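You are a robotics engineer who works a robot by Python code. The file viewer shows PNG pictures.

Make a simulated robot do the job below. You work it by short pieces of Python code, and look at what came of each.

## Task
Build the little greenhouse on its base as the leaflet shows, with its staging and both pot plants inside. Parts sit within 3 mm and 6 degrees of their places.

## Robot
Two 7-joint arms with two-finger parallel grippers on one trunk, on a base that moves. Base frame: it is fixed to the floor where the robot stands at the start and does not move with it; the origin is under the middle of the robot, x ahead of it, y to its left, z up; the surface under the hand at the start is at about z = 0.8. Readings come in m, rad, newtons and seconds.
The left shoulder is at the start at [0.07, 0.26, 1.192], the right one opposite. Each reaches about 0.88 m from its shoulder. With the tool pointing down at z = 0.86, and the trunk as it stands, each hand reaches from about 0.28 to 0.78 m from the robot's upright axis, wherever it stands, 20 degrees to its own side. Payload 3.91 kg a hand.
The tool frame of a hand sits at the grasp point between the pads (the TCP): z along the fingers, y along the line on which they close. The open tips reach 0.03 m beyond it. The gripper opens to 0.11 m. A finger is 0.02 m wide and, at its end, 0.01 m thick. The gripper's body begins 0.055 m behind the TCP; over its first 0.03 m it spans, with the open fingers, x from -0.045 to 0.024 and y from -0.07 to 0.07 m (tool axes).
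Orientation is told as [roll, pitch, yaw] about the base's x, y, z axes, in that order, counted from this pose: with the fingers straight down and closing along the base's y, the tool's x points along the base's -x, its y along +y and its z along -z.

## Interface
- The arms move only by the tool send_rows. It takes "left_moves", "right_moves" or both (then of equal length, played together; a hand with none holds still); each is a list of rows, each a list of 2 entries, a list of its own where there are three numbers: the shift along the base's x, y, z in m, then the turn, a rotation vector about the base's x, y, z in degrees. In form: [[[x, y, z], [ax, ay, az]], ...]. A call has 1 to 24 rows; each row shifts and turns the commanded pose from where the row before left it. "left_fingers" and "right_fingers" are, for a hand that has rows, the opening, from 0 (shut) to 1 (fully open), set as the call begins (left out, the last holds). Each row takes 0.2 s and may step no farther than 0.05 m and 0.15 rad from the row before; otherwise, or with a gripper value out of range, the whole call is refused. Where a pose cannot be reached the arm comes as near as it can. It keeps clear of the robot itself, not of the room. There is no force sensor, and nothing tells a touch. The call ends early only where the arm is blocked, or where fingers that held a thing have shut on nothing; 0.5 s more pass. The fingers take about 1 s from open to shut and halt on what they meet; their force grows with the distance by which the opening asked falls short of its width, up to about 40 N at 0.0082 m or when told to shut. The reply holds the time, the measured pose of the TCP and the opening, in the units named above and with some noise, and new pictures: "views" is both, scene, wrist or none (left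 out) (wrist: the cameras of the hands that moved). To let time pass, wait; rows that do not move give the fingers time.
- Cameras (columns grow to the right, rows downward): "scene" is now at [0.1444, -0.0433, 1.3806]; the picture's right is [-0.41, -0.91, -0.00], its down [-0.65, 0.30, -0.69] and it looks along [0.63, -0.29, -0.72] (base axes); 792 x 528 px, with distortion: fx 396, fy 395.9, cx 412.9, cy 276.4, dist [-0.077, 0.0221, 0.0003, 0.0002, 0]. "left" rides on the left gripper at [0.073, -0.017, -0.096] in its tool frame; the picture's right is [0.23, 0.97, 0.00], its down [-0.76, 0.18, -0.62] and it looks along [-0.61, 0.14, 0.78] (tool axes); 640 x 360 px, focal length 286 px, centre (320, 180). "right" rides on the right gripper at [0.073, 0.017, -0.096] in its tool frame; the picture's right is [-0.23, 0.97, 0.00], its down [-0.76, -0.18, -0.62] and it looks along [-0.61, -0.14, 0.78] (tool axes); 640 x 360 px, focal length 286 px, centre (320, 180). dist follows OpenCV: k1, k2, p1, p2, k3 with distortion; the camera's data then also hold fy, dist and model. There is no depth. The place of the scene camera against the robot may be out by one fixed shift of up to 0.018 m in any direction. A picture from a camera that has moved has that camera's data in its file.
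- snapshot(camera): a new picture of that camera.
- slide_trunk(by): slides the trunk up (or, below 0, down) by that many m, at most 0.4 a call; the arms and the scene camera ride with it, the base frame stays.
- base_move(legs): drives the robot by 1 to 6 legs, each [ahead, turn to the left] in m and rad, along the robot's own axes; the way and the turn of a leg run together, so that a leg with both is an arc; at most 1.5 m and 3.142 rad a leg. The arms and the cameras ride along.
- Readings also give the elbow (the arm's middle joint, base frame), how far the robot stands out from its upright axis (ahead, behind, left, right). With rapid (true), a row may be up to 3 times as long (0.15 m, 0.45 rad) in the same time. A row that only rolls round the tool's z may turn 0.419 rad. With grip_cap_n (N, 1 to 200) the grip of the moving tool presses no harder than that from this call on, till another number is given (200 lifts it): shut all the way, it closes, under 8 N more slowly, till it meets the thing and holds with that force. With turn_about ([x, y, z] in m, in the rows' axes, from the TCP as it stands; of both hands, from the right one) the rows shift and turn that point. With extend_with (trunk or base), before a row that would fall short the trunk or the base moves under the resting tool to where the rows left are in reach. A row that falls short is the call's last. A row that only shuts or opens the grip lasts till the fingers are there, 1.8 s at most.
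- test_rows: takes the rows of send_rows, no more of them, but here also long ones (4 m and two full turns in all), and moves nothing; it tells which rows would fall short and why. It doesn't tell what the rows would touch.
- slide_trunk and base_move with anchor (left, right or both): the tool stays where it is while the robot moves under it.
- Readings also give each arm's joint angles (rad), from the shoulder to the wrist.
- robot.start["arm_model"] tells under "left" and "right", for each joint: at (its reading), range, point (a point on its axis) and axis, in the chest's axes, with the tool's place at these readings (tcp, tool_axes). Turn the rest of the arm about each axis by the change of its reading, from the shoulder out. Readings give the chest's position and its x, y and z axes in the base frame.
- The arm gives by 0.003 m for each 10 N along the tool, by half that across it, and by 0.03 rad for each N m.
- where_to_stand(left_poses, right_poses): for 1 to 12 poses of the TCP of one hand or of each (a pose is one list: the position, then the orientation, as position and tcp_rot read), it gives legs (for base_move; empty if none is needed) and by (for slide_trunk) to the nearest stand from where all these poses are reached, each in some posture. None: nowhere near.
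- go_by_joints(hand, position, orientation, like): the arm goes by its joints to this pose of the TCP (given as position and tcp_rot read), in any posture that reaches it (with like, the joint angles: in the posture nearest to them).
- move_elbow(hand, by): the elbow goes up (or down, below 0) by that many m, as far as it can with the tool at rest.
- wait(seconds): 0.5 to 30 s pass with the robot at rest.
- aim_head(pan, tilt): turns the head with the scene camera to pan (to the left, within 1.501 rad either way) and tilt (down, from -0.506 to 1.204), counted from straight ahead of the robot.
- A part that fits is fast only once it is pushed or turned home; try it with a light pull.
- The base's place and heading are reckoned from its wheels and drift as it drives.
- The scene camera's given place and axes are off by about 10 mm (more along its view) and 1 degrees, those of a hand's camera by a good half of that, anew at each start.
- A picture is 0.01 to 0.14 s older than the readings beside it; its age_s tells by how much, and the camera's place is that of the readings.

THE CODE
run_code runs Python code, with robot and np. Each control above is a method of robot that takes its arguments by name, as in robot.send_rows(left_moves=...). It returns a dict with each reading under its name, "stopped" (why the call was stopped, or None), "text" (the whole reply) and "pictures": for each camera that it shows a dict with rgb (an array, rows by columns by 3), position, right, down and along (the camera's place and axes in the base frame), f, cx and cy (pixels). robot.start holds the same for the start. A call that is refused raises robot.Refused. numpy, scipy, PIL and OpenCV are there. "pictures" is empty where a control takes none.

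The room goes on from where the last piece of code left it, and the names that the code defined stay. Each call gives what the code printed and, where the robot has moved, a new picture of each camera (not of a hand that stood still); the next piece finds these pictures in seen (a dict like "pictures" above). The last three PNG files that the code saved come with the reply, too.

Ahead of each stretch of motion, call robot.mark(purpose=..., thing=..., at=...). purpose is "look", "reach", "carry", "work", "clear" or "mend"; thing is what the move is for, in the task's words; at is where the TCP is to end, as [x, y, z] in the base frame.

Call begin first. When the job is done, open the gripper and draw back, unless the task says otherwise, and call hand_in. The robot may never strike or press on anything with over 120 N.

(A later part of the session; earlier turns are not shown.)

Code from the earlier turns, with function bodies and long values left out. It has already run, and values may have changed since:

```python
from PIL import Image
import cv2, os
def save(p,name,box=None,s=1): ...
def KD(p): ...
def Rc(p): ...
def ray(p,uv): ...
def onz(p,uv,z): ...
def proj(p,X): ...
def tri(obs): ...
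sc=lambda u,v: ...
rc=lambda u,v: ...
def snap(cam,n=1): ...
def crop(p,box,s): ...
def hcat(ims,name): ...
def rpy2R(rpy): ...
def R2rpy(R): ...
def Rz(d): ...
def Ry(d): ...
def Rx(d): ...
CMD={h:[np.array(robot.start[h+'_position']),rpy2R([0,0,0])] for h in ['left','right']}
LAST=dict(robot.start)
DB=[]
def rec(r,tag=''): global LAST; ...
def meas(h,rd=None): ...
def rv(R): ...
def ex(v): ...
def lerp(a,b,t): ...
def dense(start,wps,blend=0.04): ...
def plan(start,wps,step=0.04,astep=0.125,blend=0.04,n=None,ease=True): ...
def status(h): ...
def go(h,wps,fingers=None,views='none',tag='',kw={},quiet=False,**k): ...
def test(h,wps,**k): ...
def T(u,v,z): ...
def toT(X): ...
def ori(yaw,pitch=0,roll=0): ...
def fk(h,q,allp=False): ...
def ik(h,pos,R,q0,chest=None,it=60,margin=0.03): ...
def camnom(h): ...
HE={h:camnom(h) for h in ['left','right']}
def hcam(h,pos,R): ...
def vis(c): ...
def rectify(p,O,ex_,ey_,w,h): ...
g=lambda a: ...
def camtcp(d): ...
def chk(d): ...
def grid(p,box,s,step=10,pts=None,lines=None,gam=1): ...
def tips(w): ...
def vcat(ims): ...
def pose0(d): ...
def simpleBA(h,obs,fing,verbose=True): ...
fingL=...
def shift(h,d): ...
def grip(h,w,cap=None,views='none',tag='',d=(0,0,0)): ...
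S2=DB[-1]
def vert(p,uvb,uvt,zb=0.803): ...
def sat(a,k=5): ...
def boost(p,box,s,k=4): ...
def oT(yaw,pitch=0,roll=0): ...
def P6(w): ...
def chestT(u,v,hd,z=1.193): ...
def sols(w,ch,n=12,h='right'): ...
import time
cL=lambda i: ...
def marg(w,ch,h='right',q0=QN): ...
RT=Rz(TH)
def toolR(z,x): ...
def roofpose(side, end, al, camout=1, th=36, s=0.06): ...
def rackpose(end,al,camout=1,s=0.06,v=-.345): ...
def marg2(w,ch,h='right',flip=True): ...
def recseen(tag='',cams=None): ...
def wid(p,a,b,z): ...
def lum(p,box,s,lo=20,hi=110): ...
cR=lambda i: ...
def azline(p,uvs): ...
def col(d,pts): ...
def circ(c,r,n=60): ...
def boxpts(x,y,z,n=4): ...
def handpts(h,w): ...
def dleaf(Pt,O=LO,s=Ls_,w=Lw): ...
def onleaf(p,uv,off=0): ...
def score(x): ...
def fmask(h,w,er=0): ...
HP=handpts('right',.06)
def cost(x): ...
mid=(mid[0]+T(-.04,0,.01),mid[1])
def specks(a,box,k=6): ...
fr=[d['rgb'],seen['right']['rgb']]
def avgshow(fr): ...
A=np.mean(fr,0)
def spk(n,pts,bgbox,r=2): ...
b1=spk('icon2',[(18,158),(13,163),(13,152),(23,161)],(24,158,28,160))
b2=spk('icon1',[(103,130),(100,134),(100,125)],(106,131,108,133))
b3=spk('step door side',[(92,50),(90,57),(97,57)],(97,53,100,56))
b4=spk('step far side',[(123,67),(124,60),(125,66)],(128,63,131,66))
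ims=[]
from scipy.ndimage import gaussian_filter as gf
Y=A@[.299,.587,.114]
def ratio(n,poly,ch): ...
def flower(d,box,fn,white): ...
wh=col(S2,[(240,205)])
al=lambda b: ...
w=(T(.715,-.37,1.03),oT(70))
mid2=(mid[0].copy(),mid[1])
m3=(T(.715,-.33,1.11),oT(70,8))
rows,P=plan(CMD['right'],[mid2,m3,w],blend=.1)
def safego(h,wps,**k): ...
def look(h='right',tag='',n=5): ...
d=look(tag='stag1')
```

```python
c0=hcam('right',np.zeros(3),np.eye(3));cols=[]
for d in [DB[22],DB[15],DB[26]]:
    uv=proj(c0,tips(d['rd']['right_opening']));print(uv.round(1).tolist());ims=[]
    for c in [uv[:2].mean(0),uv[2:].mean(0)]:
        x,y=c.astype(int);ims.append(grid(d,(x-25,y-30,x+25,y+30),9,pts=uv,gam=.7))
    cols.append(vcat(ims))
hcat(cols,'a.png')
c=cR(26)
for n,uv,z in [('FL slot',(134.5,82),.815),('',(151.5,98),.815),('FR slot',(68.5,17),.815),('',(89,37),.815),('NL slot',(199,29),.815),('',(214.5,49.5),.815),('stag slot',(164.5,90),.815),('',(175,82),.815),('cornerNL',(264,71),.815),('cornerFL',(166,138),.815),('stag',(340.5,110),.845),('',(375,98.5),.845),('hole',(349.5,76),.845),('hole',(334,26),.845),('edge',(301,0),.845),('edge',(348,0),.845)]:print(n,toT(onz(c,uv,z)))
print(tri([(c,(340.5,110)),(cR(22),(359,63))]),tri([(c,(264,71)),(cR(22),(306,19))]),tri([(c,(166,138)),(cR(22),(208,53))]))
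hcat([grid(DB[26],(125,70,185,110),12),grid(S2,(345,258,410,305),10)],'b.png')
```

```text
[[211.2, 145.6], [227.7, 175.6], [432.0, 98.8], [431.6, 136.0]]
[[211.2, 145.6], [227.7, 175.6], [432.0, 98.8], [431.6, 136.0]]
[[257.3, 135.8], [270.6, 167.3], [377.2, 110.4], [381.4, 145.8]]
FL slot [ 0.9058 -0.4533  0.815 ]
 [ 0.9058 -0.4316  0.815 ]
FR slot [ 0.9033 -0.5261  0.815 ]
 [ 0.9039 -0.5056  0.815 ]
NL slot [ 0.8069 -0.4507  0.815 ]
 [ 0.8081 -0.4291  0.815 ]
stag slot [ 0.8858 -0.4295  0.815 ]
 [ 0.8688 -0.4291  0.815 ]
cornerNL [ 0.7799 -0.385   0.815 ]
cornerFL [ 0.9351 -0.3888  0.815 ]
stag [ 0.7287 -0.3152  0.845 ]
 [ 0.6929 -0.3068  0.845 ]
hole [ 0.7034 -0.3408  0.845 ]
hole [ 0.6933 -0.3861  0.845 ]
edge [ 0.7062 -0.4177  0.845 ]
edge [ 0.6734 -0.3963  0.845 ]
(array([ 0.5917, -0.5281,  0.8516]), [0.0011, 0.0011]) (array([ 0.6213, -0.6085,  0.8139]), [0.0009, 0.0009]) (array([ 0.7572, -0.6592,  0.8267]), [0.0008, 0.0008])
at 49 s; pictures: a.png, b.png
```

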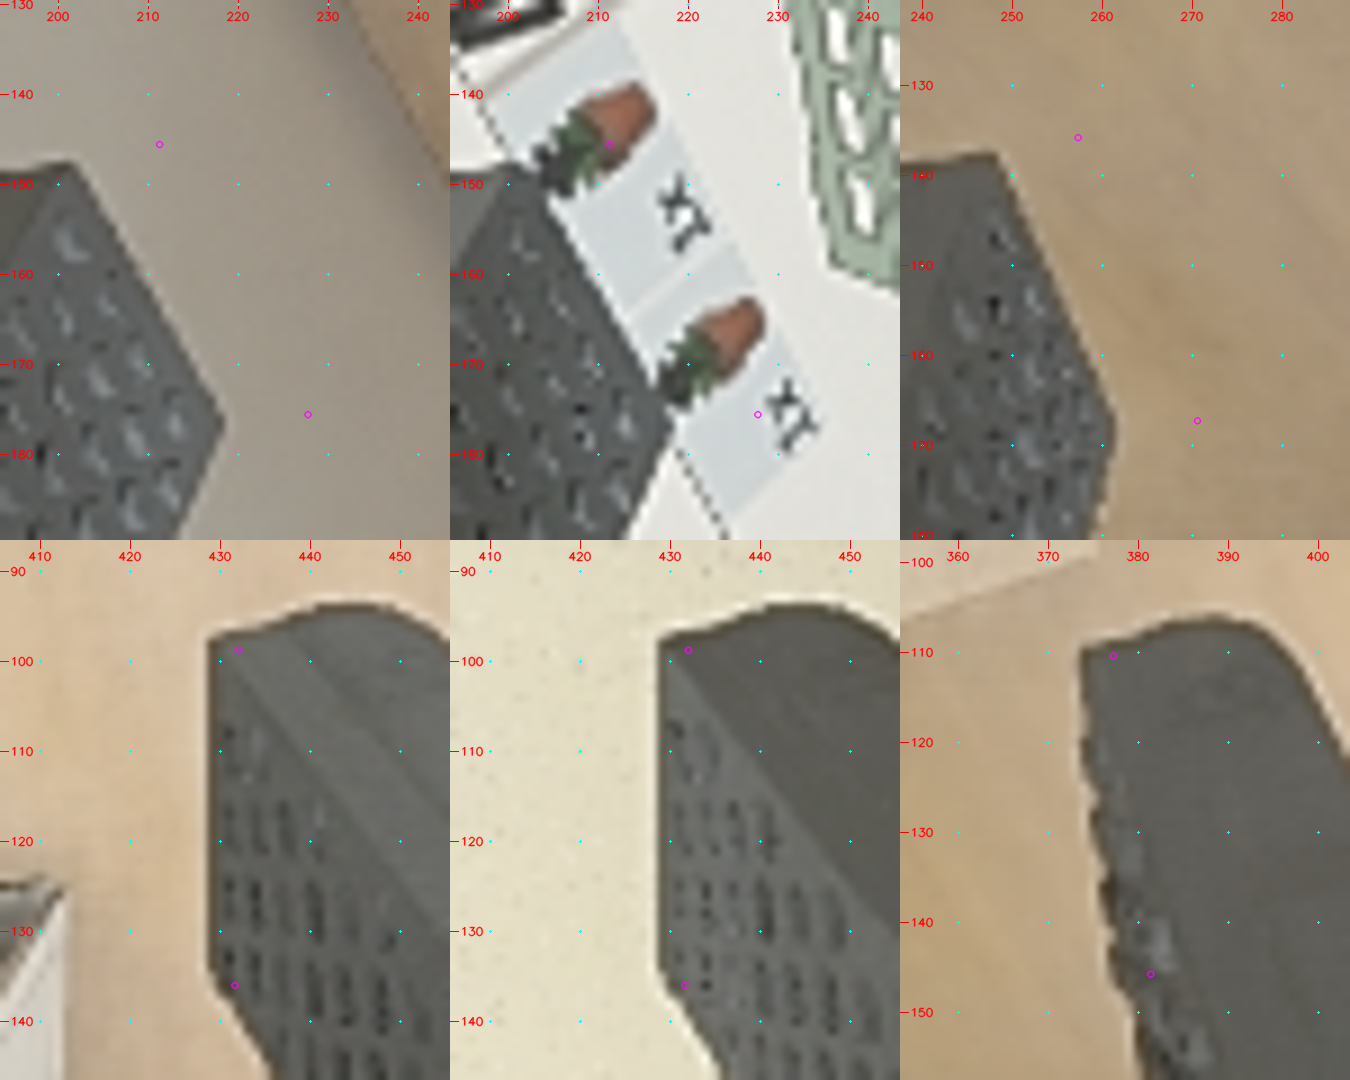

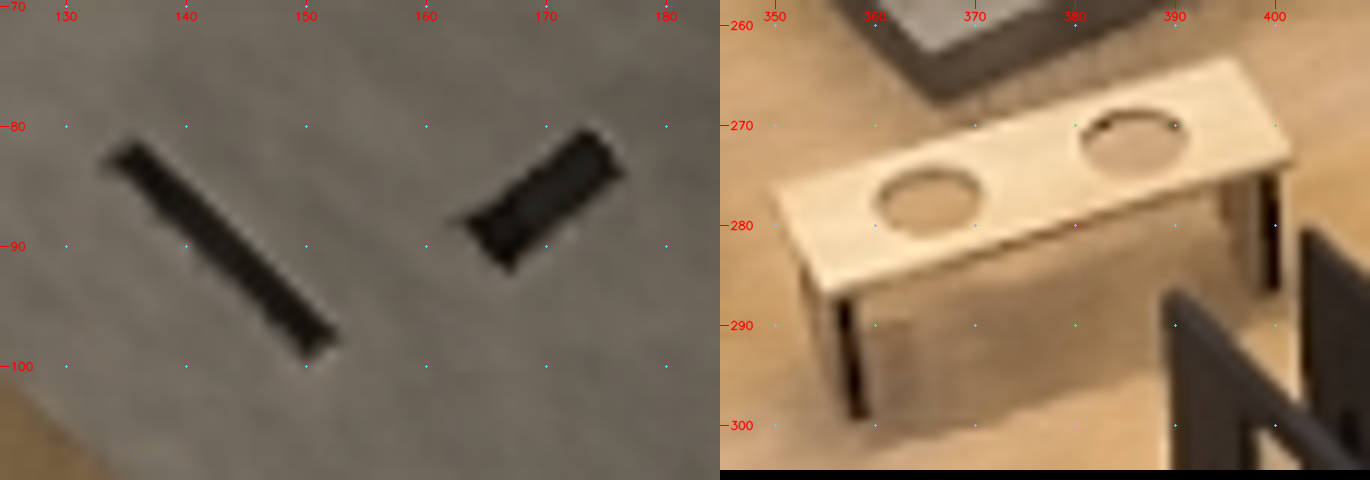

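```python
PV={};PP_={}   # values, priors (mean,sigma); mm and degrees, table frame
def setp(n,v,s):
    v=np.atleast_1d(np.array(v,float));PV[n]=v.copy();PP_[n]=(v.copy(),np.broadcast_to(np.array(s,float),v.shape).copy())
def exd(v): return cv2.Rodrigues(np.radians(np.array(v,float)))[0]
def p6(x): return x[:3],exd([0,0,x[5]])@exd([x[3],x[4],0])
def mul(a,b): return a[0]+a[1]@b[0],a[1]@b[1]
def inv(a): return -a[1].T@a[0],a[1].T
CN={h:camnom(h) for h in['left','right']}
def toolprior(d):
    if 'tp' not in d:
        p,R=meas(d['cam'],d['rd']);_,R2=camtcp(d);R=ex(.5*rv(R2@R.T))@R;d['tp']=(toT(p)*1000,RT.T@R)
    return d['tp']
def tool(d):
    p,R=toolprior(d);e=PV.get('im%d'%d['id'])
    return (p,R) if e is None else (p+e[:3],exd(e[3:])@R)
def he_(h): e=PV['he'+h];return CN[h][0]*1000+e[:3],exd(e[3:])@CN[h][1]
def campose(d): return mul(tool(d),he_(d['cam']))
def pj(C,X):
    c=(X-C[0])@C[1];z=np.maximum(c[...,2:],1e-3);return c[...,:2]/z*286.1+np.array([320.,180.])
def camd(d):
    C=campose(d);return dict(position=C[0],right=C[1][:,0],down=C[1][:,1],along=C[1][:,2],f=286.1,cx=320.,cy=180.,rgb=d['rgb'])
def rect(a0,a1,b0,b1): return np.array([[a0,b0],[a1,b0],[a1,b1],[a0,b1]],float)
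def rectc(a,b,ha,hb): return rect(a-ha,a+ha,b-hb,b+hb)
def disc(a,b,r,n=24): t=np.arange(n)*2*np.pi/n;return np.c_[a+r*np.cos(t),b+r*np.sin(t)]
XY=np.eye(3);XZ=np.array([[1,0,0],[0,0,1],[0,1,0.]]).T;YZ=np.array([[0,1,0],[0,0,1],[1,0,0.]]).T
def plate(M,polys,t0,t1,use=None): return dict(M=M,polys=polys,t=(t0,t1),use=use or [(0,1)]*len(polys))
def segs(pl):
    A=[];B=[]
    for P in pl:
        for poly,us in zip(P['polys'],P['use']):
            for k in us:
                X=np.c_[poly,np.full(len(poly),P['t'][k])]@P['M'].T;A.append(X);B.append(np.roll(X,-1,0))
    return (np.vstack(A),np.vstack(B)) if A else (np.zeros((0,3)),np.zeros((0,3)))
MODEL={};INST={}   # INST: name -> (model, parent) ; pose in PV[name]; parent None (table), 'tool' or an instance
def ipose(n,d=None):
    m,par,R0_=INST[n];p=p6(PV[n]);p=(p[0],p[1]@R0_)
    return p if par is None else mul(tool(d) if par=='tool' else ipose(par,d),p)
def addinst(n,model,x,s,parent=None,R=np.eye(3)): INST[n]=(model,parent,R);setp(n,x,s)
def inpoly(poly,q):
    x,y=q[...,0],q[...,1];c=np.zeros(x.shape,bool)
    for (x0,y0),(x1,y1) in zip(poly,np.roll(poly,-1,0)):
        if y0!=y1:c^=((y0>y)!=(y1>y))&(x<(x1-x0)*(y-y0)/(y1-y0)+x0)
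    return c
def occluded(C,X,names,d):
    occ=np.zeros(len(X),bool)
    for n in names:
        I=inv(ipose(n,d))
        for P in MODEL[INST[n][0]]():
            a=(X@I[1].T+I[0])@P['M'];c=(I[1]@C+I[0])@P['M'];dd=c-a;L=np.linalg.norm(dd,axis=1);dz=np.where(np.abs(dd[:,2])<1e-9,1e-9,dd[:,2])
            s0=(P['t'][0]+.03-a[:,2])/dz;s1=(P['t'][1]-.03-a[:,2])/dz;lo=np.maximum(np.minimum(s0,s1),.4/L);hi=np.minimum(np.maximum(s0,s1),1);k=np.nonzero((hi>lo)&~occ)[0]
            if len(k)==0:continue
            s=lo[k,None]+(hi-lo)[k,None]*np.linspace(0,1,8);q=a[k,None,:2]+s[...,None]*dd[k,None,:2];ins=inpoly(P['polys'][0],q)
            for hp in P['polys'][1:]:ins&=~inpoly(hp,q)
            occ[k]|=ins.any(1)
    return occ
def samples(d,n,names,sp=2.5):
    C=campose(d);A,B=segs(MODEL[INST[n][0]]());I=ipose(n,d);A=A@I[1].T+I[0];B=B@I[1].T+I[0]
    L=np.minimum(np.linalg.norm(pj(C,A)-pj(C,B),axis=1),900);si=[];ti=[]
    for i,l in enumerate(L):
        if l<1.5:continue
        k=max(1,int((l-3)/(sp if l<40 else 2*sp)));mg=min(.5,2/l);si+=[i]*k;ti+=list(np.linspace(mg,1-mg,k) if k>1 else [.5])
    si=np.array(si,int);ti=np.array(ti);X=A[si]+(B-A)[si]*ti[:,None];uv=pj(C,X);tg=pj(C,X+(B-A)[si]*1e-3)-uv;tg/=np.maximum(np.linalg.norm(tg,axis=1,keepdims=True),1e-12)
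    ok=(uv[:,0]>4)&(uv[:,0]<635)&(uv[:,1]>4)&(uv[:,1]<355)&(((X-C[0])@C[1])[:,2]>10)
    HE[d['cam']]=(he_(d['cam'])[0]/1000,he_(d['cam'])[1]);m=fmask(d['cam'],d['rd'][d['cam']+'_opening'],3)
    for bx in d.get('hide',[]):m[bx[1]:bx[3],bx[0]:bx[2]]=0
    ok[ok]=m[uv[ok,1].round().astype(int),uv[ok,0].round().astype(int)]>0
    ok[ok]=~occluded(C[0],X[ok],names,d)
    return si[ok],ti[ok],uv[ok],tg[ok]
def profiles(d,uv,tg,R):
    if 'f32' not in d:d['f32']=d['rgb'].astype(np.float32)
    nr=np.c_[-tg[:,1],tg[:,0]];s=np.arange(-R-1,R+1.01,.25)
    g=uv[:,None,None]+nr[:,None,None]*s[None,:,None,None]+tg[:,None,None]*np.array([-1,0,1.])[None,None,:,None];g=g.reshape(len(uv),-1,2).astype(np.float32)
    I=cv2.remap(d['f32'],g[...,0],g[...,1],cv2.INTER_CUBIC).reshape(len(uv),len(s),3,3).mean(2)
    from scipy.ndimage import gaussian_filter1d
    G=np.linalg.norm(gaussian_filter1d(I,2,axis=1,order=1,mode='nearest'),axis=2)*4/1.73
    return nr,s,G
def measure(d,names,R=2,thr=3,only=None):
    S_={n:samples(d,n,names) for n in names};allu=np.vstack([v[2] for v in S_.values()]);allt=np.vstack([v[3] for v in S_.values()]);out=[]
    for n,(si,ti,uv,tg) in S_.items():
        if len(si)==0 or (only and n not in only) or n in d.get('nofit',[]):continue
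        nr,s,G=profiles(d,uv,tg,R);dv=allu[None]-uv[:,None];dn=np.abs((dv*nr[:,None]).sum(2));dt=np.abs((dv*tg[:,None]).sum(2))
        amb=((dn>.45)&(dn<1.8)&(dt<2.6)&(np.abs(tg@allt.T)>.95)).any(1)
        pk=np.zeros_like(G,bool);pk[:,1:-1]=(G[:,1:-1]>G[:,:-2])&(G[:,1:-1]>=G[:,2:]);pk&=(np.abs(s)<=R)&(G>thr)
        sc=np.where(pk,np.sqrt(G)*np.exp(-.5*(s/(R*.7))**2),0);j=np.clip(sc.argmax(1),1,len(s)-2);ok=(sc.max(1)>0)&~amb;i=np.arange(len(j))
        den=G[i,j-1]-2*G[i,j]+G[i,j+1];o=s[j]+.25*.5*(G[i,j-1]-G[i,j+1])/np.where(np.abs(den)<1e-9,-1,den)
        out.append((n,si[ok],ti[ok],(uv+nr*o[:,None])[ok],nr[ok],np.clip(G[i,j]/12,.3,1)[ok]))
    return out
FING={'left':fingL+[(0.0117,[(321,120),None,(347.3,125.5),None])],'right':[(0.1102,[(201.7,147.3),(218.8,176.5),(428.5,97.3),(428.5,134.3)]),(0.06,[(248.3,137.2),(261.7,168),(373.3,109.5),None])]}
setp('heleft',np.zeros(6),[4,4,4,.5,.5,.5]);setp('heright',np.zeros(6),[4,4,4,.5,.5,.5]);setp('tip',[9.6,.9,29.5],[.4,.4,.5])
PV['heleft'][:]=[-1.13,-4.43,-1.44,-.14,0,.23]
SC={};PTS=[]  # SC: image id -> instance names; PTS: (image id, instance or None, point or function, uv, sigma)
def fit(ids,free,R=(3,2,1.5),edges=True,pts=True,show=True,only=None,impose=True):
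    for i in ids:
        if 'im%d'%i not in PV:setp('im%d'%i,np.zeros(6),[1,1,1,.12,.12,.12])
    free=list(free)+(['im%d'%i for i in ids] if impose is True else ['im%d'%i for i in (impose or [])]);sz=np.cumsum([0]+[len(PV[n]) for n in free])
    for rad in (R if edges else [0]):
        M={i:measure(DB[i],SC[i],rad,only=only) for i in ids} if edges else {}
        def f(x,det=False):
            for k,n in enumerate(free):PV[n]=x[sz[k]:sz[k+1]].copy()
            r=[(PV[n]-PP_[n][0])/PP_[n][1] for n in free];sg={};D={}
            for h in['left','right']:
                if 'he'+h in free:
                    a,b,c=PV['tip']
                    for w_,uvs in FING[h]:
                        y=w_*500+b;uv=pj(he_(h),np.array([[a,-y,c],[-a,-y,c],[a,y,c],[-a,y,c]]));r+=[(p-q)/.3 for p,q in zip(uv,uvs) if q is not None]
            for i in ids:
                d=DB[i];C=campose(d)
                for n,si,ti,q,nr,w_ in M.get(i,[]):
                    m=INST[n][0]
                    if m not in sg:sg[m]=segs(MODEL[m]())
                    A,B=sg[m];I=ipose(n,d);X=(A[si]+(B-A)[si]*ti[:,None])@I[1].T+I[0];e=((pj(C,X)-q)*nr).sum(1);D[i,n]=e
                    k_=max(.35,rad*.25);r.append(np.sign(e)*k_*np.sqrt(np.log1p((e/k_)**2))*w_/.45)
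                if pts:
                    for j,n,X,uv,s_ in PTS:
                        if j==i:
                            X=np.array(X() if callable(X) else X,float)
                            if n:I=ipose(n,d);X=I[1]@X+I[0]
                            r.append((pj(C,X)-uv)/s_)
            r+=[np.atleast_1d(g()) for g in EXTRA]
            return D if det else np.concatenate(r)
        x=np.concatenate([PV[n] for n in free])
        for it in range(6):
            r0=f(x);J=np.array([(f(x+1e-3*e)-r0)/1e-3 for e in np.eye(len(x))]).T;H=J.T@J;dx=-np.linalg.solve(H,J.T@r0);a=1
            while a>.02 and np.sum(f(x+a*dx)**2)>r0@r0:a/=2
            x=x+a*dx
            if np.abs(a*dx).max()<.02:break
        D=f(x,True)
    sd=np.sqrt(np.diag(np.linalg.inv(H)))
    if show:
        for k,n in enumerate(free):print(n,PV[n].round(2),'+-',sd[sz[k]:sz[k+1]].round(2))
        print({k:(len(e),round(float(np.median(np.abs(e))),2)) for k,e in D.items() if len(e)})
EXTRA=[]
def over(i,box=(0,0,640,280),s=2,names=None,gam=.75,step=0,occ=None):
    d=DB[i];im=np.array(grid(d,box,s,step,gam=gam));cols=[(0,255,0),(255,0,255),(0,200,255),(255,255,0),(255,80,0),(80,80,255)]*3
    for n,c in zip(names or SC[i],cols):
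        for uv in samples(d,n,SC.get(i,[]) if occ is None else occ,sp=max(.7,5/s))[2]:cv2.circle(im,(int(((uv[0]+.5-box[0])*s-.5)*16),int(((uv[1]+.5-box[1])*s-.5)*16)),14,c,-1,cv2.LINE_AA,4)
    return Image.fromarray(im)
setp('gbase',[48,36,1.8,10,22,48,7,2.8,75,-100,90,14],[3,3,.5,1,3,3,1,.5,4,5,5,2])
def m_base():
    a,b,w,l,us,bs,ls,ws,hu,v0,v1,t=PV['gbase']
    P=[rect(-hu,hu,v0,v1)]+[rectc(i*a,j*b,w,l) for i in(-1,1) for j in(-1,1)]+[rectc(us,j*bs,ls,ws) for j in(-1,1)]
    return [plate(XY,P,-t,0,[(0,1)]+[(1,)]*6)]
setp('gstag',[17.5,55,22,11.4,3,36,8],[2,4,2,1,.5,4,2])
def m_stag():
    hw,hl,hb,r,t,H,tb=PV['gstag'];bs=PV['gbase'][5];ls=PV['gbase'][6]-.3
    leg=np.array([[-15,-t],[-15,-H],[-ls,-H],[-ls,-H-tb],[ls,-H-tb],[ls,-H],[15,-H],[15,-t]])
    return [plate(XY,[rectc(0,0,hw,hl),disc(0,hb,r),disc(0,-hb,r)],-t,0,[(1,)]*3)]+[plate(XZ,[leg],j*bs-2.5,j*bs+2.5,[()]) for j in(-1,1)]
MODEL.update(base=m_base,stag=m_stag)
fit([],['heright','heleft','tip'],edges=False)
addinst('base','base',[855,-477,814,0,0,0],[30,30,3,.05,.05,5]);addinst('stag0','stag',[700,-363,846,0,0,-13],[30,30,8,.05,.05,10])
G_=lambda i:PV['gbase'][i];Gs=lambda i:PV['gstag'][i]
PTS=[(26,'base',lambda:(-G_(8),G_(10),0),(264,71),1),(26,'base',lambda:(G_(8),G_(10),0),(166,138),1),(26,'base',lambda:(G_(0),G_(1),0),(143,90.3),.5),(26,'base',lambda:(G_(0),-G_(1),0),(78.7,27),.5),(26,'base',lambda:(-G_(0),G_(1),0),(206.8,39),.5),(26,'base',lambda:(G_(4),G_(5),0),(170,86),.5),
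(22,'base',lambda:(-G_(8),G_(10),0),(306,19),1),(22,'base',lambda:(G_(8),G_(10),0),(208,53),1),(22,'base',lambda:(G_(4),G_(5),0),(228,8.5),1),
(26,'stag0',lambda:(Gs(0),Gs(1),0),(340.5,110),.7),(26,'stag0',lambda:(-Gs(0),Gs(1),0),(375,98.5),.7),(26,'stag0',lambda:(0,Gs(2),0),(349.3,76.5),.7),(26,'stag0',lambda:(0,-Gs(2),0),(334,26.5),.7),(22,'stag0',lambda:(Gs(0),Gs(1),0),(359,63),1),(22,'stag0',lambda:(0,Gs(2),0),(372,38),1)]
SC[22]=SC[26]=['base','stag0']
fit([22,26],['heright','base','stag0','gbase','gstag'],edges=False,show=False)
fit([22,26],['heright','base','stag0','gbase','gstag'],pts=False)
over(26,(20,0,400,150),3.6).save('a.png');over(22,(170,0,400,80),6).save('b.png')
```

```text
heright [-2.23  2.26  1.32 -0.4   0.09  0.22] +- [0.87 0.75 0.74 0.25 0.39 0.14]
heleft [-0.28 -4.9  -0.97 -0.28 -0.41  0.17] +- [0.87 0.56 0.75 0.19 0.39 0.11]
tip [ 9.65  0.87 29.49] +- [0.05 0.08 0.49]
{}
heright [-2.53  2.42  1.2  -0.35  0.22  0.24] +- [0.49 0.64 0.34 0.21 0.22 0.12]
base [ 848.49 -474.58  816.33   -0.     -0.01   -1.75] +- [1.42 1.35 2.28 0.05 0.05 0.19]
stag0 [ 694.54 -361.08  847.19   -0.     -0.    -13.01] +- [1.08 1.27 2.78 0.05 0.05 0.19]
gbase [ 48.41  36.07   2.11  10.55  20.06  48.39   8.34   2.39  75.67 -99.95  90.76  16.92] +- [0.33 0.3  0.08 0.19 0.37 0.38 0.33 0.12 0.5  5.   0.64 0.55]
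gstag [18.06 53.27 23.06 11.52  3.   36.    8.  ] +- [0.17 0.5  0.22 0.12 0.5  4.   2.  ]
im22 [ 0.53  0.    0.16  0.   -0.05 -0.  ] +- [0.84 0.83 0.88 0.11 0.11 0.1 ]
im26 [-0.4   0.06 -0.42  0.03  0.09  0.01] +- [0.84 0.83 0.78 0.11 0.11 0.1 ]
{(22, 'base'): (50, 0.17), (22, 'stag0'): (63, 0.09), (26, 'base'): (172, 0.12), (26, 'stag0'): (103, 0.1)}
at 49 s; pictures: a.png, b.png
```

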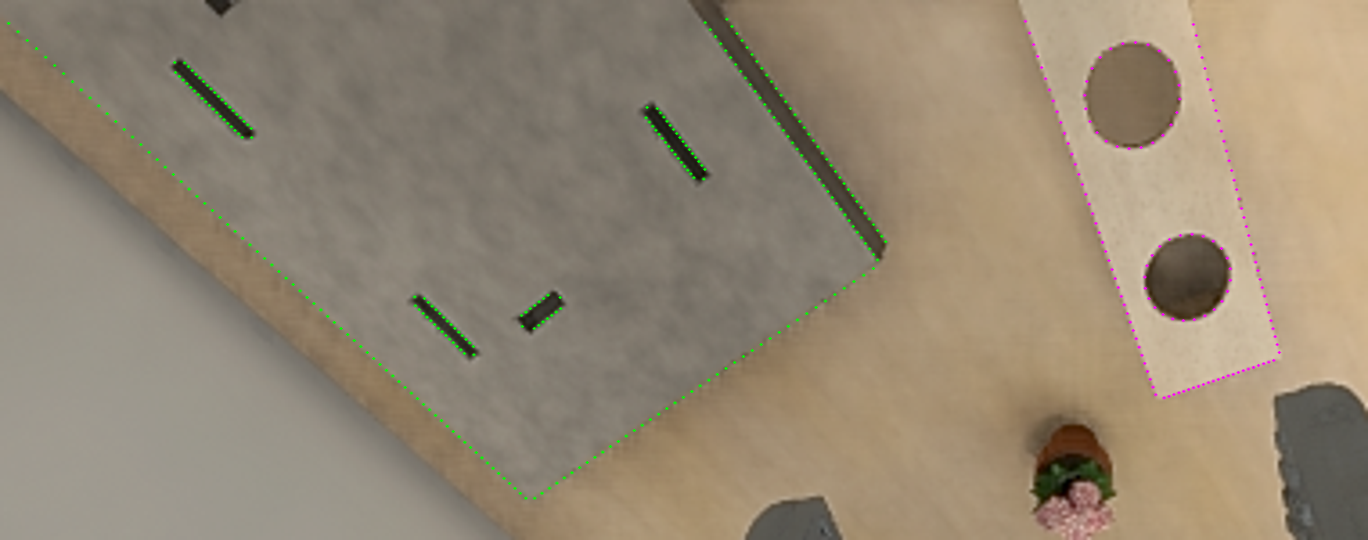

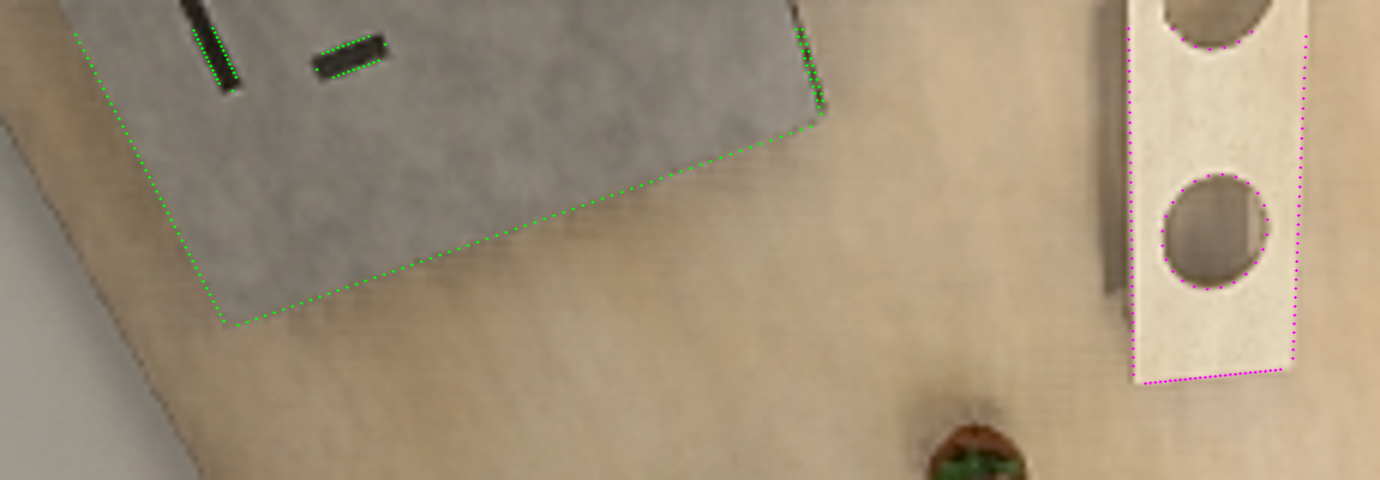

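```python
def W(p,R): return (RT@np.array(p,float)/1000,RT@R)   # table-frame mm pose -> base frame
def cmdT(h='right'): return toT(CMD[h][0])*1000,RT.T@CMD[h][1]
def bias(d):  # actual minus commanded, table frame
    h=d['cam'];p,R=tool(d);return p-toT(d['cmd'][h][0])*1000,R@(RT.T@d['cmd'][h][1]).T
def Wc(p,R,d):
    b,Rb=bias(d);return W(np.array(p)-b,Rb.T@R)
print(bias(DB[26])[0])
r=safego('right',[Wc([694.5,-361,868],ori(77),DB[26])],step=.035)
d=look(tag='stag2');i=d['id'];SC[i]=['base','stag0']
fit([22,26,i],['heright','base','stag0','gbase','gstag'],pts=False,R=(7,4,2,1.5))
print(tool(d)[0],bias(d)[0],mul(inv(tool(d)),ipose('stag0')))
over(i,(0,0,640,300),2.2).save('a.png')
```

```text
[ 0.854  -2.364  -1.4152]
6 every row is in reach
right pos [ 0.547 -0.558  0.868] rpy [ 0.1  0.2 59. ] open 0.06 err mm [ 0.1 -0.7 -1.4] deg [-0.05  0.1   0.23] t 51.2
27 right cam-cmd [-0.6  -0.51 -2.25] [-0.07  0.17  0.21] cam-meas [-0.67  0.15 -0.83]
heright [-2.96  3.18  1.17 -0.1   0.38  0.37] +- [0.3  0.44 0.23 0.14 0.13 0.1 ]
base [ 848.51 -475.24  818.81   -0.01    0.     -1.71] +- [1.03 0.83 1.37 0.05 0.05 0.13]
stag0 [ 695.21 -361.77  848.56    0.02   -0.    -13.1 ] +- [0.67 0.75 1.26 0.05 0.05 0.14]
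gbase [ 48.44  36.16   2.07  10.34  20.11  48.16   8.24   2.38  75.16 -99.98  90.4   17.56] +- [0.23 0.24 0.05 0.14 0.32 0.29 0.3  0.11 0.35 5.   0.44 0.13]
gstag [18.04 52.88 23.08 11.47  3.   36.    8.  ] +- [0.1  0.27 0.12 0.07 0.5  4.   2.  ]
im22 [0.16 0.25 0.19 0.02 0.   0.01] +- [0.78 0.75 0.87 0.11 0.11 0.09]
im26 [-0.02  0.12  0.21  0.02  0.11  0.06] +- [0.63 0.65 0.64 0.1  0.1  0.08]
im27 [ 0.61  0.   -0.78 -0.01 -0.06 -0.06] +- [0.71 0.68 0.82 0.1  0.1  0.08]
{(22, 'base'): (51, 0.21), (22, 'stag0'): (63, 0.13), (26, 'base'): (171, 0.13), (26, 'stag0'): (103, 0.14), (27, 'base'): (198, 0.07), (27, 'stag0'): (157, 0.23)}
[ 694.5251 -359.2345  867.2181] [ 0.8791 -0.5985 -2.1971] (array([ 2.2588, -1.2617, 18.663 ]), array([[ 0.0044, -1.    ,  0.0037],
       [-1.    , -0.0043,  0.0015],
       [-0.0014, -0.0037, -1.    ]]))
at 51 s; pictures: scene, right, a.png
```

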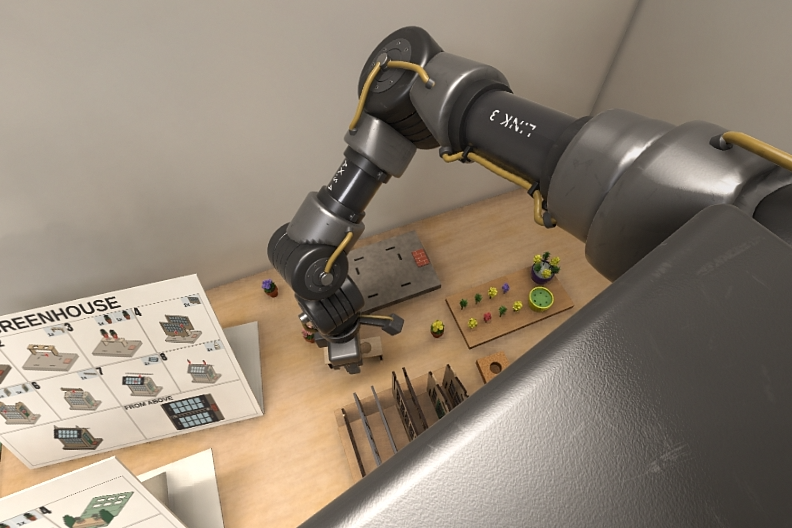

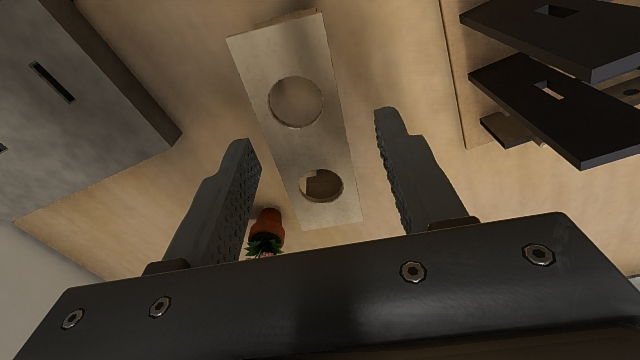

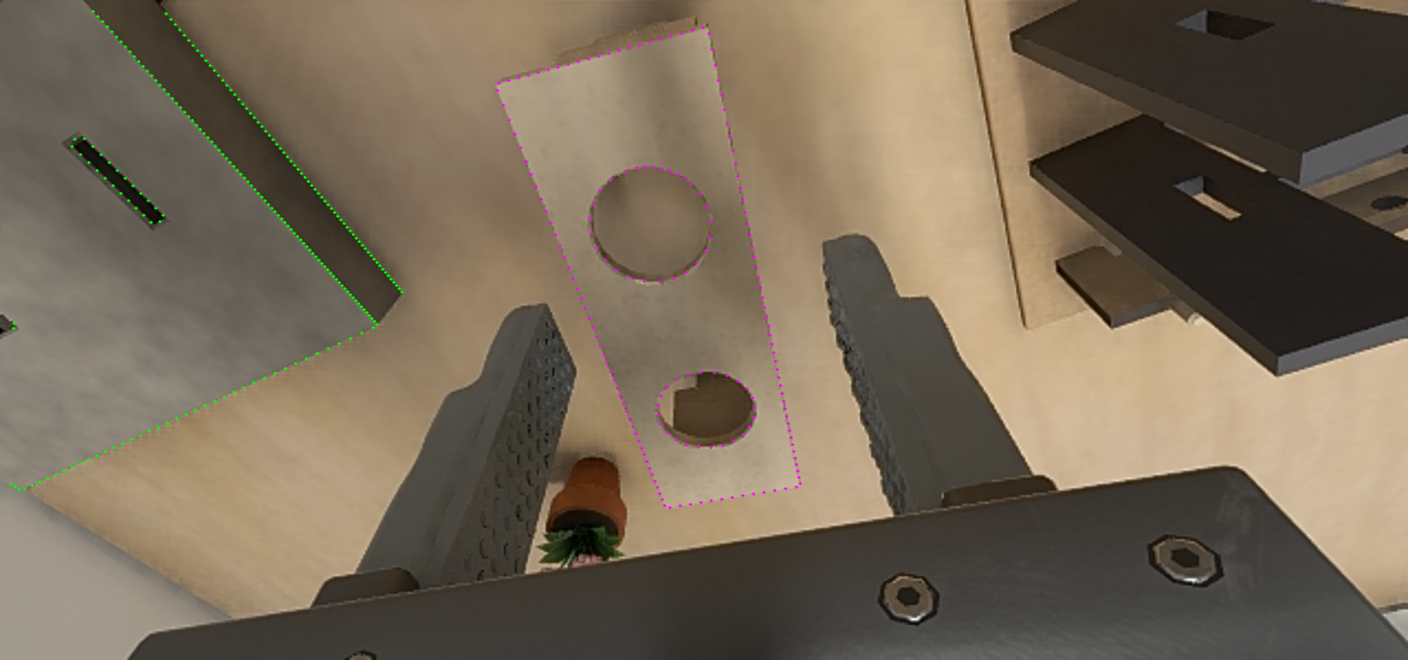

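```python
def dT(d): return RT@np.array(d,float)/1000
def sh(d,h='right',R=np.eye(3)): return (CMD[h][0]+dT(d),RT@R@RT.T@CMD[h][1])
def close(h,d=(0,0,0),cap=None,n=3):
    rows=[[dT(d).tolist(),[0,0,0]]]+[[[0,0,0],[0,0,0]]]*(n if np.any(d) else 0)
    A={h+'_moves':rows,h+'_fingers':0.}
    if cap:A['grip_cap_n']=cap
    r=robot.send_rows(**A);CMD[h][0]=CMD[h][0]+dT(d);rec(r);status(h)
    if r['stopped']:print('STOPPED',r['stopped'])
close('right',(1.1,-.5,0),cap=25)
d=look(tag='stag grip');i=d['id']
def rel6(P,R0_):
    M=P[1]@R0_.T;yaw=np.degrees(np.arctan2(M[1,0]-M[0,1],M[0,0]+M[1,1]));t=np.degrees(rv(Rz(-yaw)@M));return np.r_[P[0],t[:2],yaw]
RS=np.array([[0,-1,0],[-1,0,0],[0,0,-1.]])
addinst('stagH','stag',[2,0,18.6,0,0,0],[3,1,2,2,2,1],'tool',RS)
SC[i]=['base','stagH'];fit([i],['stagH'],pts=False);print(tool(d)[0],bias(d)[0],rel6(ipose('stagH',d),np.eye(3)))
hcat([grid(d,(215,0,335,60),7,gam=.6),grid(d,(290,160,355,210),8,gam=.6)],'a.png')
grid(d,(15,50,90,112),12,gam=.6).save('b.png')
```

```text
right pos [ 0.5484 -0.5597  0.869 ] rpy [ 0.1  0.2 59. ] open 0.0357 err mm [ 0.6 -1.5 -0.4] deg [-0.05  0.1   0.23] t 52.4
28 right cam-cmd [ 1.57 -1.7  -2.07] [-0.08  0.07  0.11] cam-meas [ 0.99 -0.17 -1.65]
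stagH [ 1.78  0.09 18.55 -0.98 -0.49  0.13] +- [0.05 0.05 0.16 0.47 0.15 0.06]
im28 [ 0.92 -0.06 -1.55  0.06 -0.    0.01] +- [0.17 0.23 0.3  0.09 0.08 0.06]
{(28, 'base'): (203, 0.07), (28, 'stagH'): (116, 0.16)}
[ 696.699  -360.4709  867.4452] [ 1.953  -1.3349 -1.97  ] [ 696.1768 -362.2219  848.8949    0.3638    1.0857  -12.968 ]
at 52 s; pictures: scene, right, a.png, b.png
```

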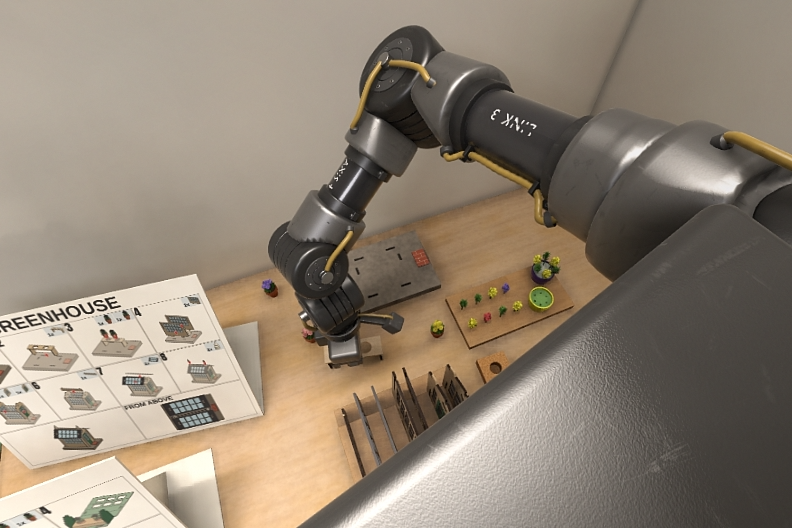

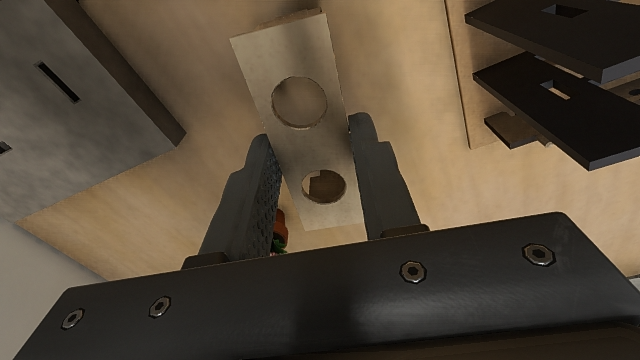

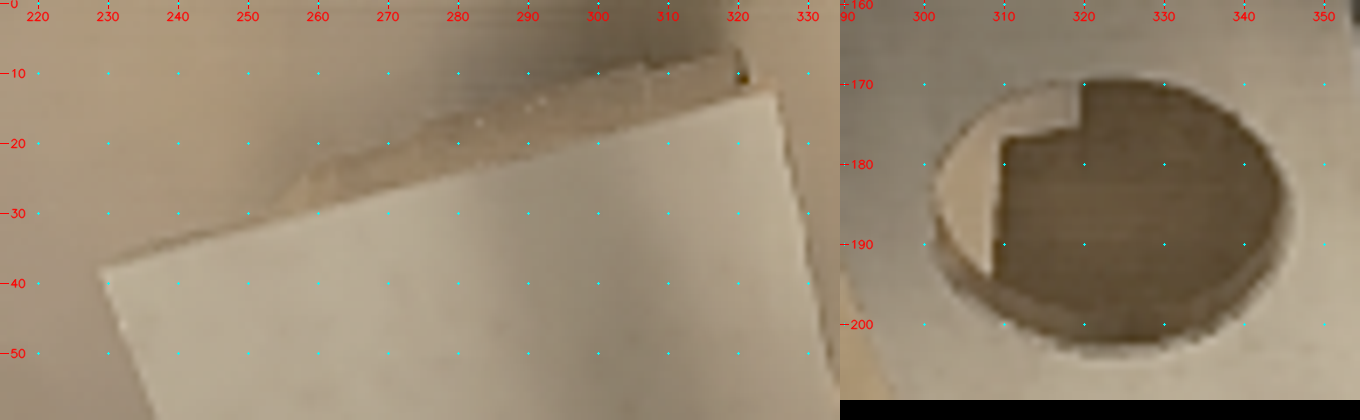

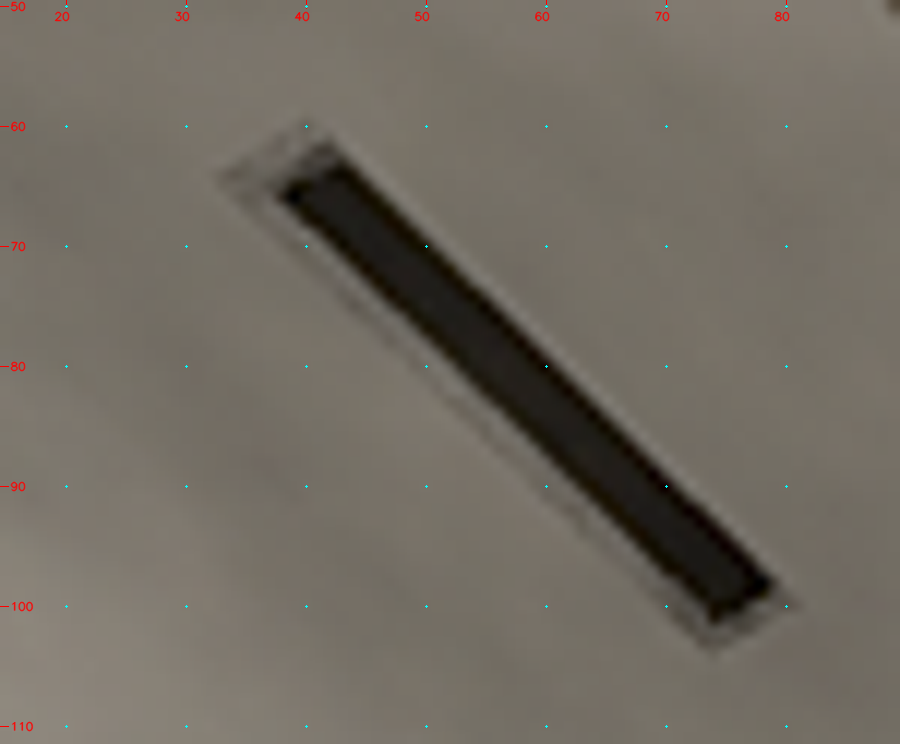

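```python
def m_base():
    a,b,w,l,us,bs,ls,ws,hu,v0,v1,t=PV['gbase'];c=1.1
    f=lambda e:[rect(-hu,hu,v0,v1)]+[rectc(i*a,j*b,w+e,l+e) for i in(-1,1) for j in(-1,1)]+[rectc(us,j*bs,ls+e,ws+e) for j in(-1,1)]
    return [plate(XY,f(0),-t,-c,[(0,)]+[(1,)]*6),plate(XY,f(c),-c,0,[(1,)]+[()]*6)]
setp('gleg',[16,8,2],[1.5,.5,.3]);PV['gstag'][5]=40;PP_['gstag'][0][5]=40
def m_stag():
    hw,hl,hb,r,t,H,tb=PV['gstag'];bs=PV['gbase'][5];lw,ls,th=PV['gleg']
    leg=np.array([[-lw,-t],[-lw,-H],[-ls,-H],[-ls,-H-tb],[ls,-H-tb],[ls,-H],[lw,-H],[lw,-t]])
    return [plate(XY,[rectc(0,0,hw,hl),disc(0,hb,r),disc(0,-hb,r)],-t,0,[(1,)]*3)]+[plate(XZ,[leg],j*bs-th,j*bs+th,[(0,)]) for j in(-1,1)]
MODEL.update(base=m_base,stag=m_stag)
PTS=[(28,'stagH',lambda:(PV['gleg'][0],G_(5)-2,-Gs(5)),(309.7,177),.4),(28,'stagH',lambda:(PV['gleg'][1],G_(5)-2,-Gs(5)),(319.5,175.3),.4),(28,'stagH',lambda:(-PV['gleg'][0],-G_(5)-2,-Gs(5)),(319.8,6.3),.7)]
fit([28],['stagH','gleg','gstag'],edges=False,show=False)
fit([22,26,27,28],['heright','base','stag0','stagH','gbase','gstag','gleg'])
def aim(n,target,d):   # command that brings held instance n to the target pose
    return Wc(*mul(target,inv(mul(inv(tool(d)),ipose(n,d)))),d)
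def inbase(p,R=np.eye(3),b='base'): return mul(ipose(b),(np.array(p,float),R))
w=aim('stagH',inbase([G_(4),0,48.5+5]),DB[28]);print(toT(w[0]),np.degrees(R2rpy(w[1])))
robot.mark(purpose='carry',thing='staging',at=(w[0]-[0,0,.013]).tolist())
r=safego('right',[sh((0,0,45)),(w[0]+[0,0,.022],w[1]),w],blend=[.025,.02],step=.03)
d=look(tag='stag pre');i=d['id'];SC[i]=['base','stagH']
def coarse(i,n,name,rng_=4,dims=(0,1),st=1.):
    # shift parameter block `name` so that the edges of n sit on image gradients
    d=DB[i]
    if 'im%d'%i not in PV:setp('im%d'%i,np.zeros(6),[1,1,1,.12,.12,.12])
    si,ti,uv,tg=samples(d,n,SC[i]);A,B=segs(MODEL[INST[n][0]]());X=A[si]+(B-A)[si]*ti[:,None];g=cv2.GaussianBlur(d['rgb'].astype(np.float32),(0,0),1);gx=cv2.Sobel(g,-1,1,0);gy=cv2.Sobel(g,-1,0,1)
    import itertools;x0=PV[name].copy();best=(-1,None)
    for dx in itertools.product(*[np.arange(-rng_,rng_+.01,st)]*len(dims)):
        x=x0.copy();x[list(dims)]+=dx;PV[name]=x;I=ipose(n,d);q=pj(campose(d),X@I[1].T+I[0]).astype(np.float32)[None]
        s=np.sqrt(np.linalg.norm(-cv2.remap(gx,q[...,0],q[...,1],1)[0]*tg[:,1:]+cv2.remap(gy,q[...,0],q[...,1],1)[0]*tg[:,:1],axis=1)).mean()
        if s>best[0]:best=(s,x)
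    PV[name]=best[1]
coarse(i,'base','im%d'%i,3,(0,1,2))
fit([22,26,27,28,i],['heright','base','stag0','stagH','gbase','gstag','gleg'])
print('in base',rel6(mul(inv(ipose('base')),ipose('stagH',d)),np.eye(3)))
over(i,(100,0,560,270),3).save('a.png')
```

```text
heright [-2.81  2.73  1.13 -0.25  0.34  0.3 ] +- [0.25 0.38 0.21 0.12 0.11 0.09]
base [ 847.98 -474.78  819.9    -0.02    0.     -1.62] +- [0.9  0.68 1.1  0.05 0.05 0.12]
stag0 [ 694.82 -361.85  849.67    0.02   -0.01  -13.05] +- [0.56 0.62 1.   0.05 0.05 0.12]
stagH [ 2.13  0.11 18.01 -0.9  -0.39  0.09] +- [0.31 0.13 0.52 0.23 0.13 0.11]
gbase [  48.05   36.15    2.05   10.27   20.13   47.95    8.29    2.41   75.41 -100.13   90.1    17.63] +- [0.2  0.21 0.04 0.1  0.36 0.23 0.33 0.11 0.31 5.   0.38 0.11]
gstag [17.96 52.72 23.05 11.44  3.   42.03  5.92] +- [0.08 0.23 0.11 0.06 0.5  0.41 0.48]
gleg [15.07  8.18  2.03] +- [0.14 0.18 0.14]
im22 [ 0.16  0.16  0.46  0.01 -0.04  0.01] +- [0.75 0.72 0.86 0.1  0.1  0.08]
im26 [-0.23 -0.02  0.24  0.05  0.06  0.  ] +- [0.57 0.59 0.61 0.09 0.1  0.07]
im27 [ 0.3   0.16 -0.06 -0.04  0.06 -0.03] +- [0.57 0.56 0.64 0.09 0.09 0.07]
im28 [ 0.67  0.13 -1.08  0.04  0.05  0.04] +- [0.59 0.58 0.67 0.1  0.09 0.08]
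{(22, 'base'): (51, 0.28), (22, 'stag0'): (64, 0.14), (26, 'base'): (172, 0.17), (26, 'stag0'): (108, 0.11), (27, 'base'): (196, 0.07), (27, 'stag0'): (190, 0.21), (28, 'base'): (200, 0.08), (28, 'stagH'): (142, 0.14)}
[ 0.8663 -0.4719  0.8929] [-1.0036  0.3576 70.0622]
8 every row is in reach
right pos [ 0.6774 -0.7198  0.8919] rpy [-1.1  0.5 69.9] open 0.0357 err mm [ 1.8 -0.9 -1. ] deg [-0.14 -0.1  -0.16] t 54.9
29 right cam-cmd [ 2.93 -1.45 -3.35] [-0.21 -0.   -0.12] cam-meas [ 1.08 -0.54 -2.36]
heright [-2.65  2.46  1.15 -0.34  0.27  0.26] +- [0.22 0.31 0.2  0.1  0.09 0.08]
base [ 847.07 -473.96  820.43   -0.03   -0.01   -1.65] +- [0.66 0.53 0.86 0.05 0.05 0.1 ]
stag0 [ 694.36 -361.9   850.59    0.02   -0.    -13.01] +- [0.49 0.59 0.82 0.05 0.05 0.11]
stagH [ 2.49  0.21 17.33 -0.98 -0.28  0.1 ] +- [0.27 0.11 0.44 0.18 0.11 0.1 ]
gbase [  47.99   35.69    2.04   10.23   20.09   47.58    8.24    2.33   75.17 -100.05   89.45   17.63] +- [0.17 0.16 0.04 0.09 0.36 0.19 0.33 0.1  0.24 5.   0.3  0.09]
gstag [17.87 52.43 22.96 11.38  3.   41.38  5.99] +- [0.07 0.2  0.09 0.05 0.5  0.36 0.32]
gleg [14.9   8.03  2.15] +- [0.1  0.15 0.13]
im22 [ 0.02  0.12  0.06  0.   -0.04  0.05] +- [0.69 0.69 0.78 0.1  0.1  0.08]
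im26 [-0.59  0.12 -0.11  0.02  0.01  0.02] +- [0.53 0.55 0.58 0.09 0.09 0.07]
im27 [ 0.05  0.47  0.19 -0.05  0.09 -0.06] +- [0.52 0.51 0.55 0.09 0.09 0.07]
im28 [ 0.49  0.42 -0.94  0.04  0.08  0.02] +- [0.55 0.53 0.59 0.1  0.1  0.08]
im29 [ 1.07 -0.64  0.33  0.06  0.04 -0.  ] +- [0.65 0.62 0.57 0.1  0.1  0.08]
{(22, 'base'): (51, 0.23), (22, 'stag0'): (63, 0.14), (26, 'base'): (173, 0.15), (26, 'stag0'): (108, 0.12), (27, 'base'): (195, 0.07), (27, 'stag0'): (186, 0.18), (28, 'base'): (200, 0.08), (28, 'stagH'): (148, 0.16), (29, 'base'): (122, 0.13), (29, 'stagH'): (154, 0.15)}
in base [22.3901 -0.8945 54.4761 -0.1385 -0.0738 -0.3226]
at 55 s; pictures: scene, right, a.png
```

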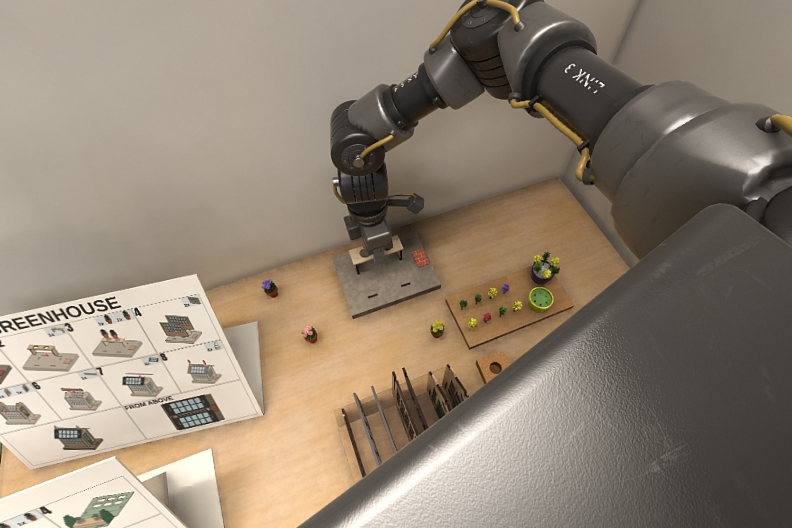

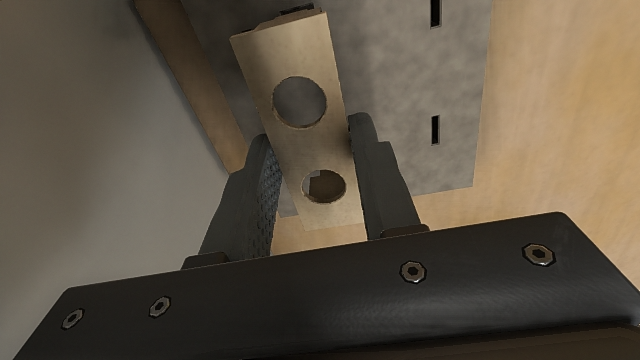

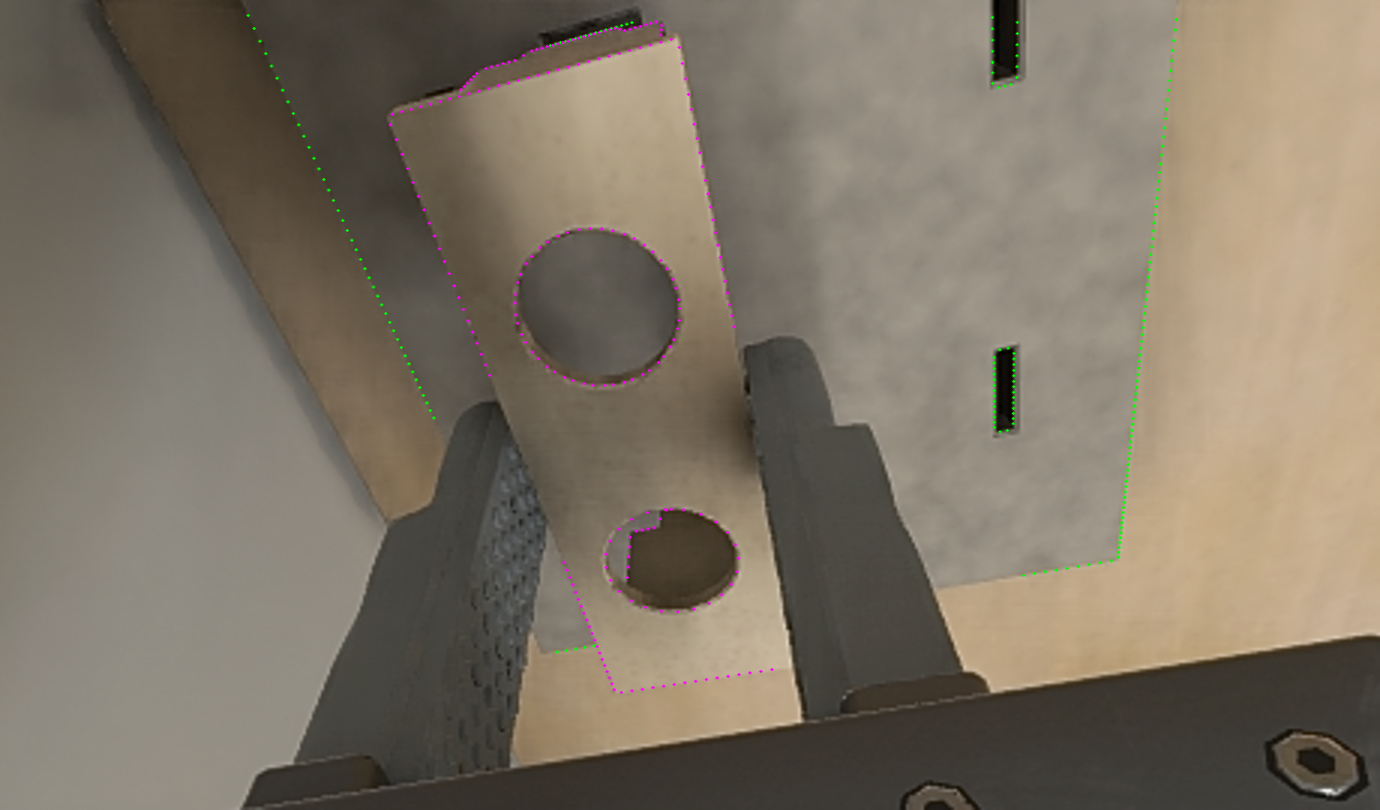

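```python
hcat([over(29,(420,0,450,40),14),over(29,(420,110,450,150),14),over(29,(455,160,485,200),14)],'a.png')
vcat([over(29,(235,0,335,40),14),grid(DB[29],(235,0,335,40),14,gam=.6)]).save('b.png')
```

```text
at 55 s; pictures: a.png, b.png
```

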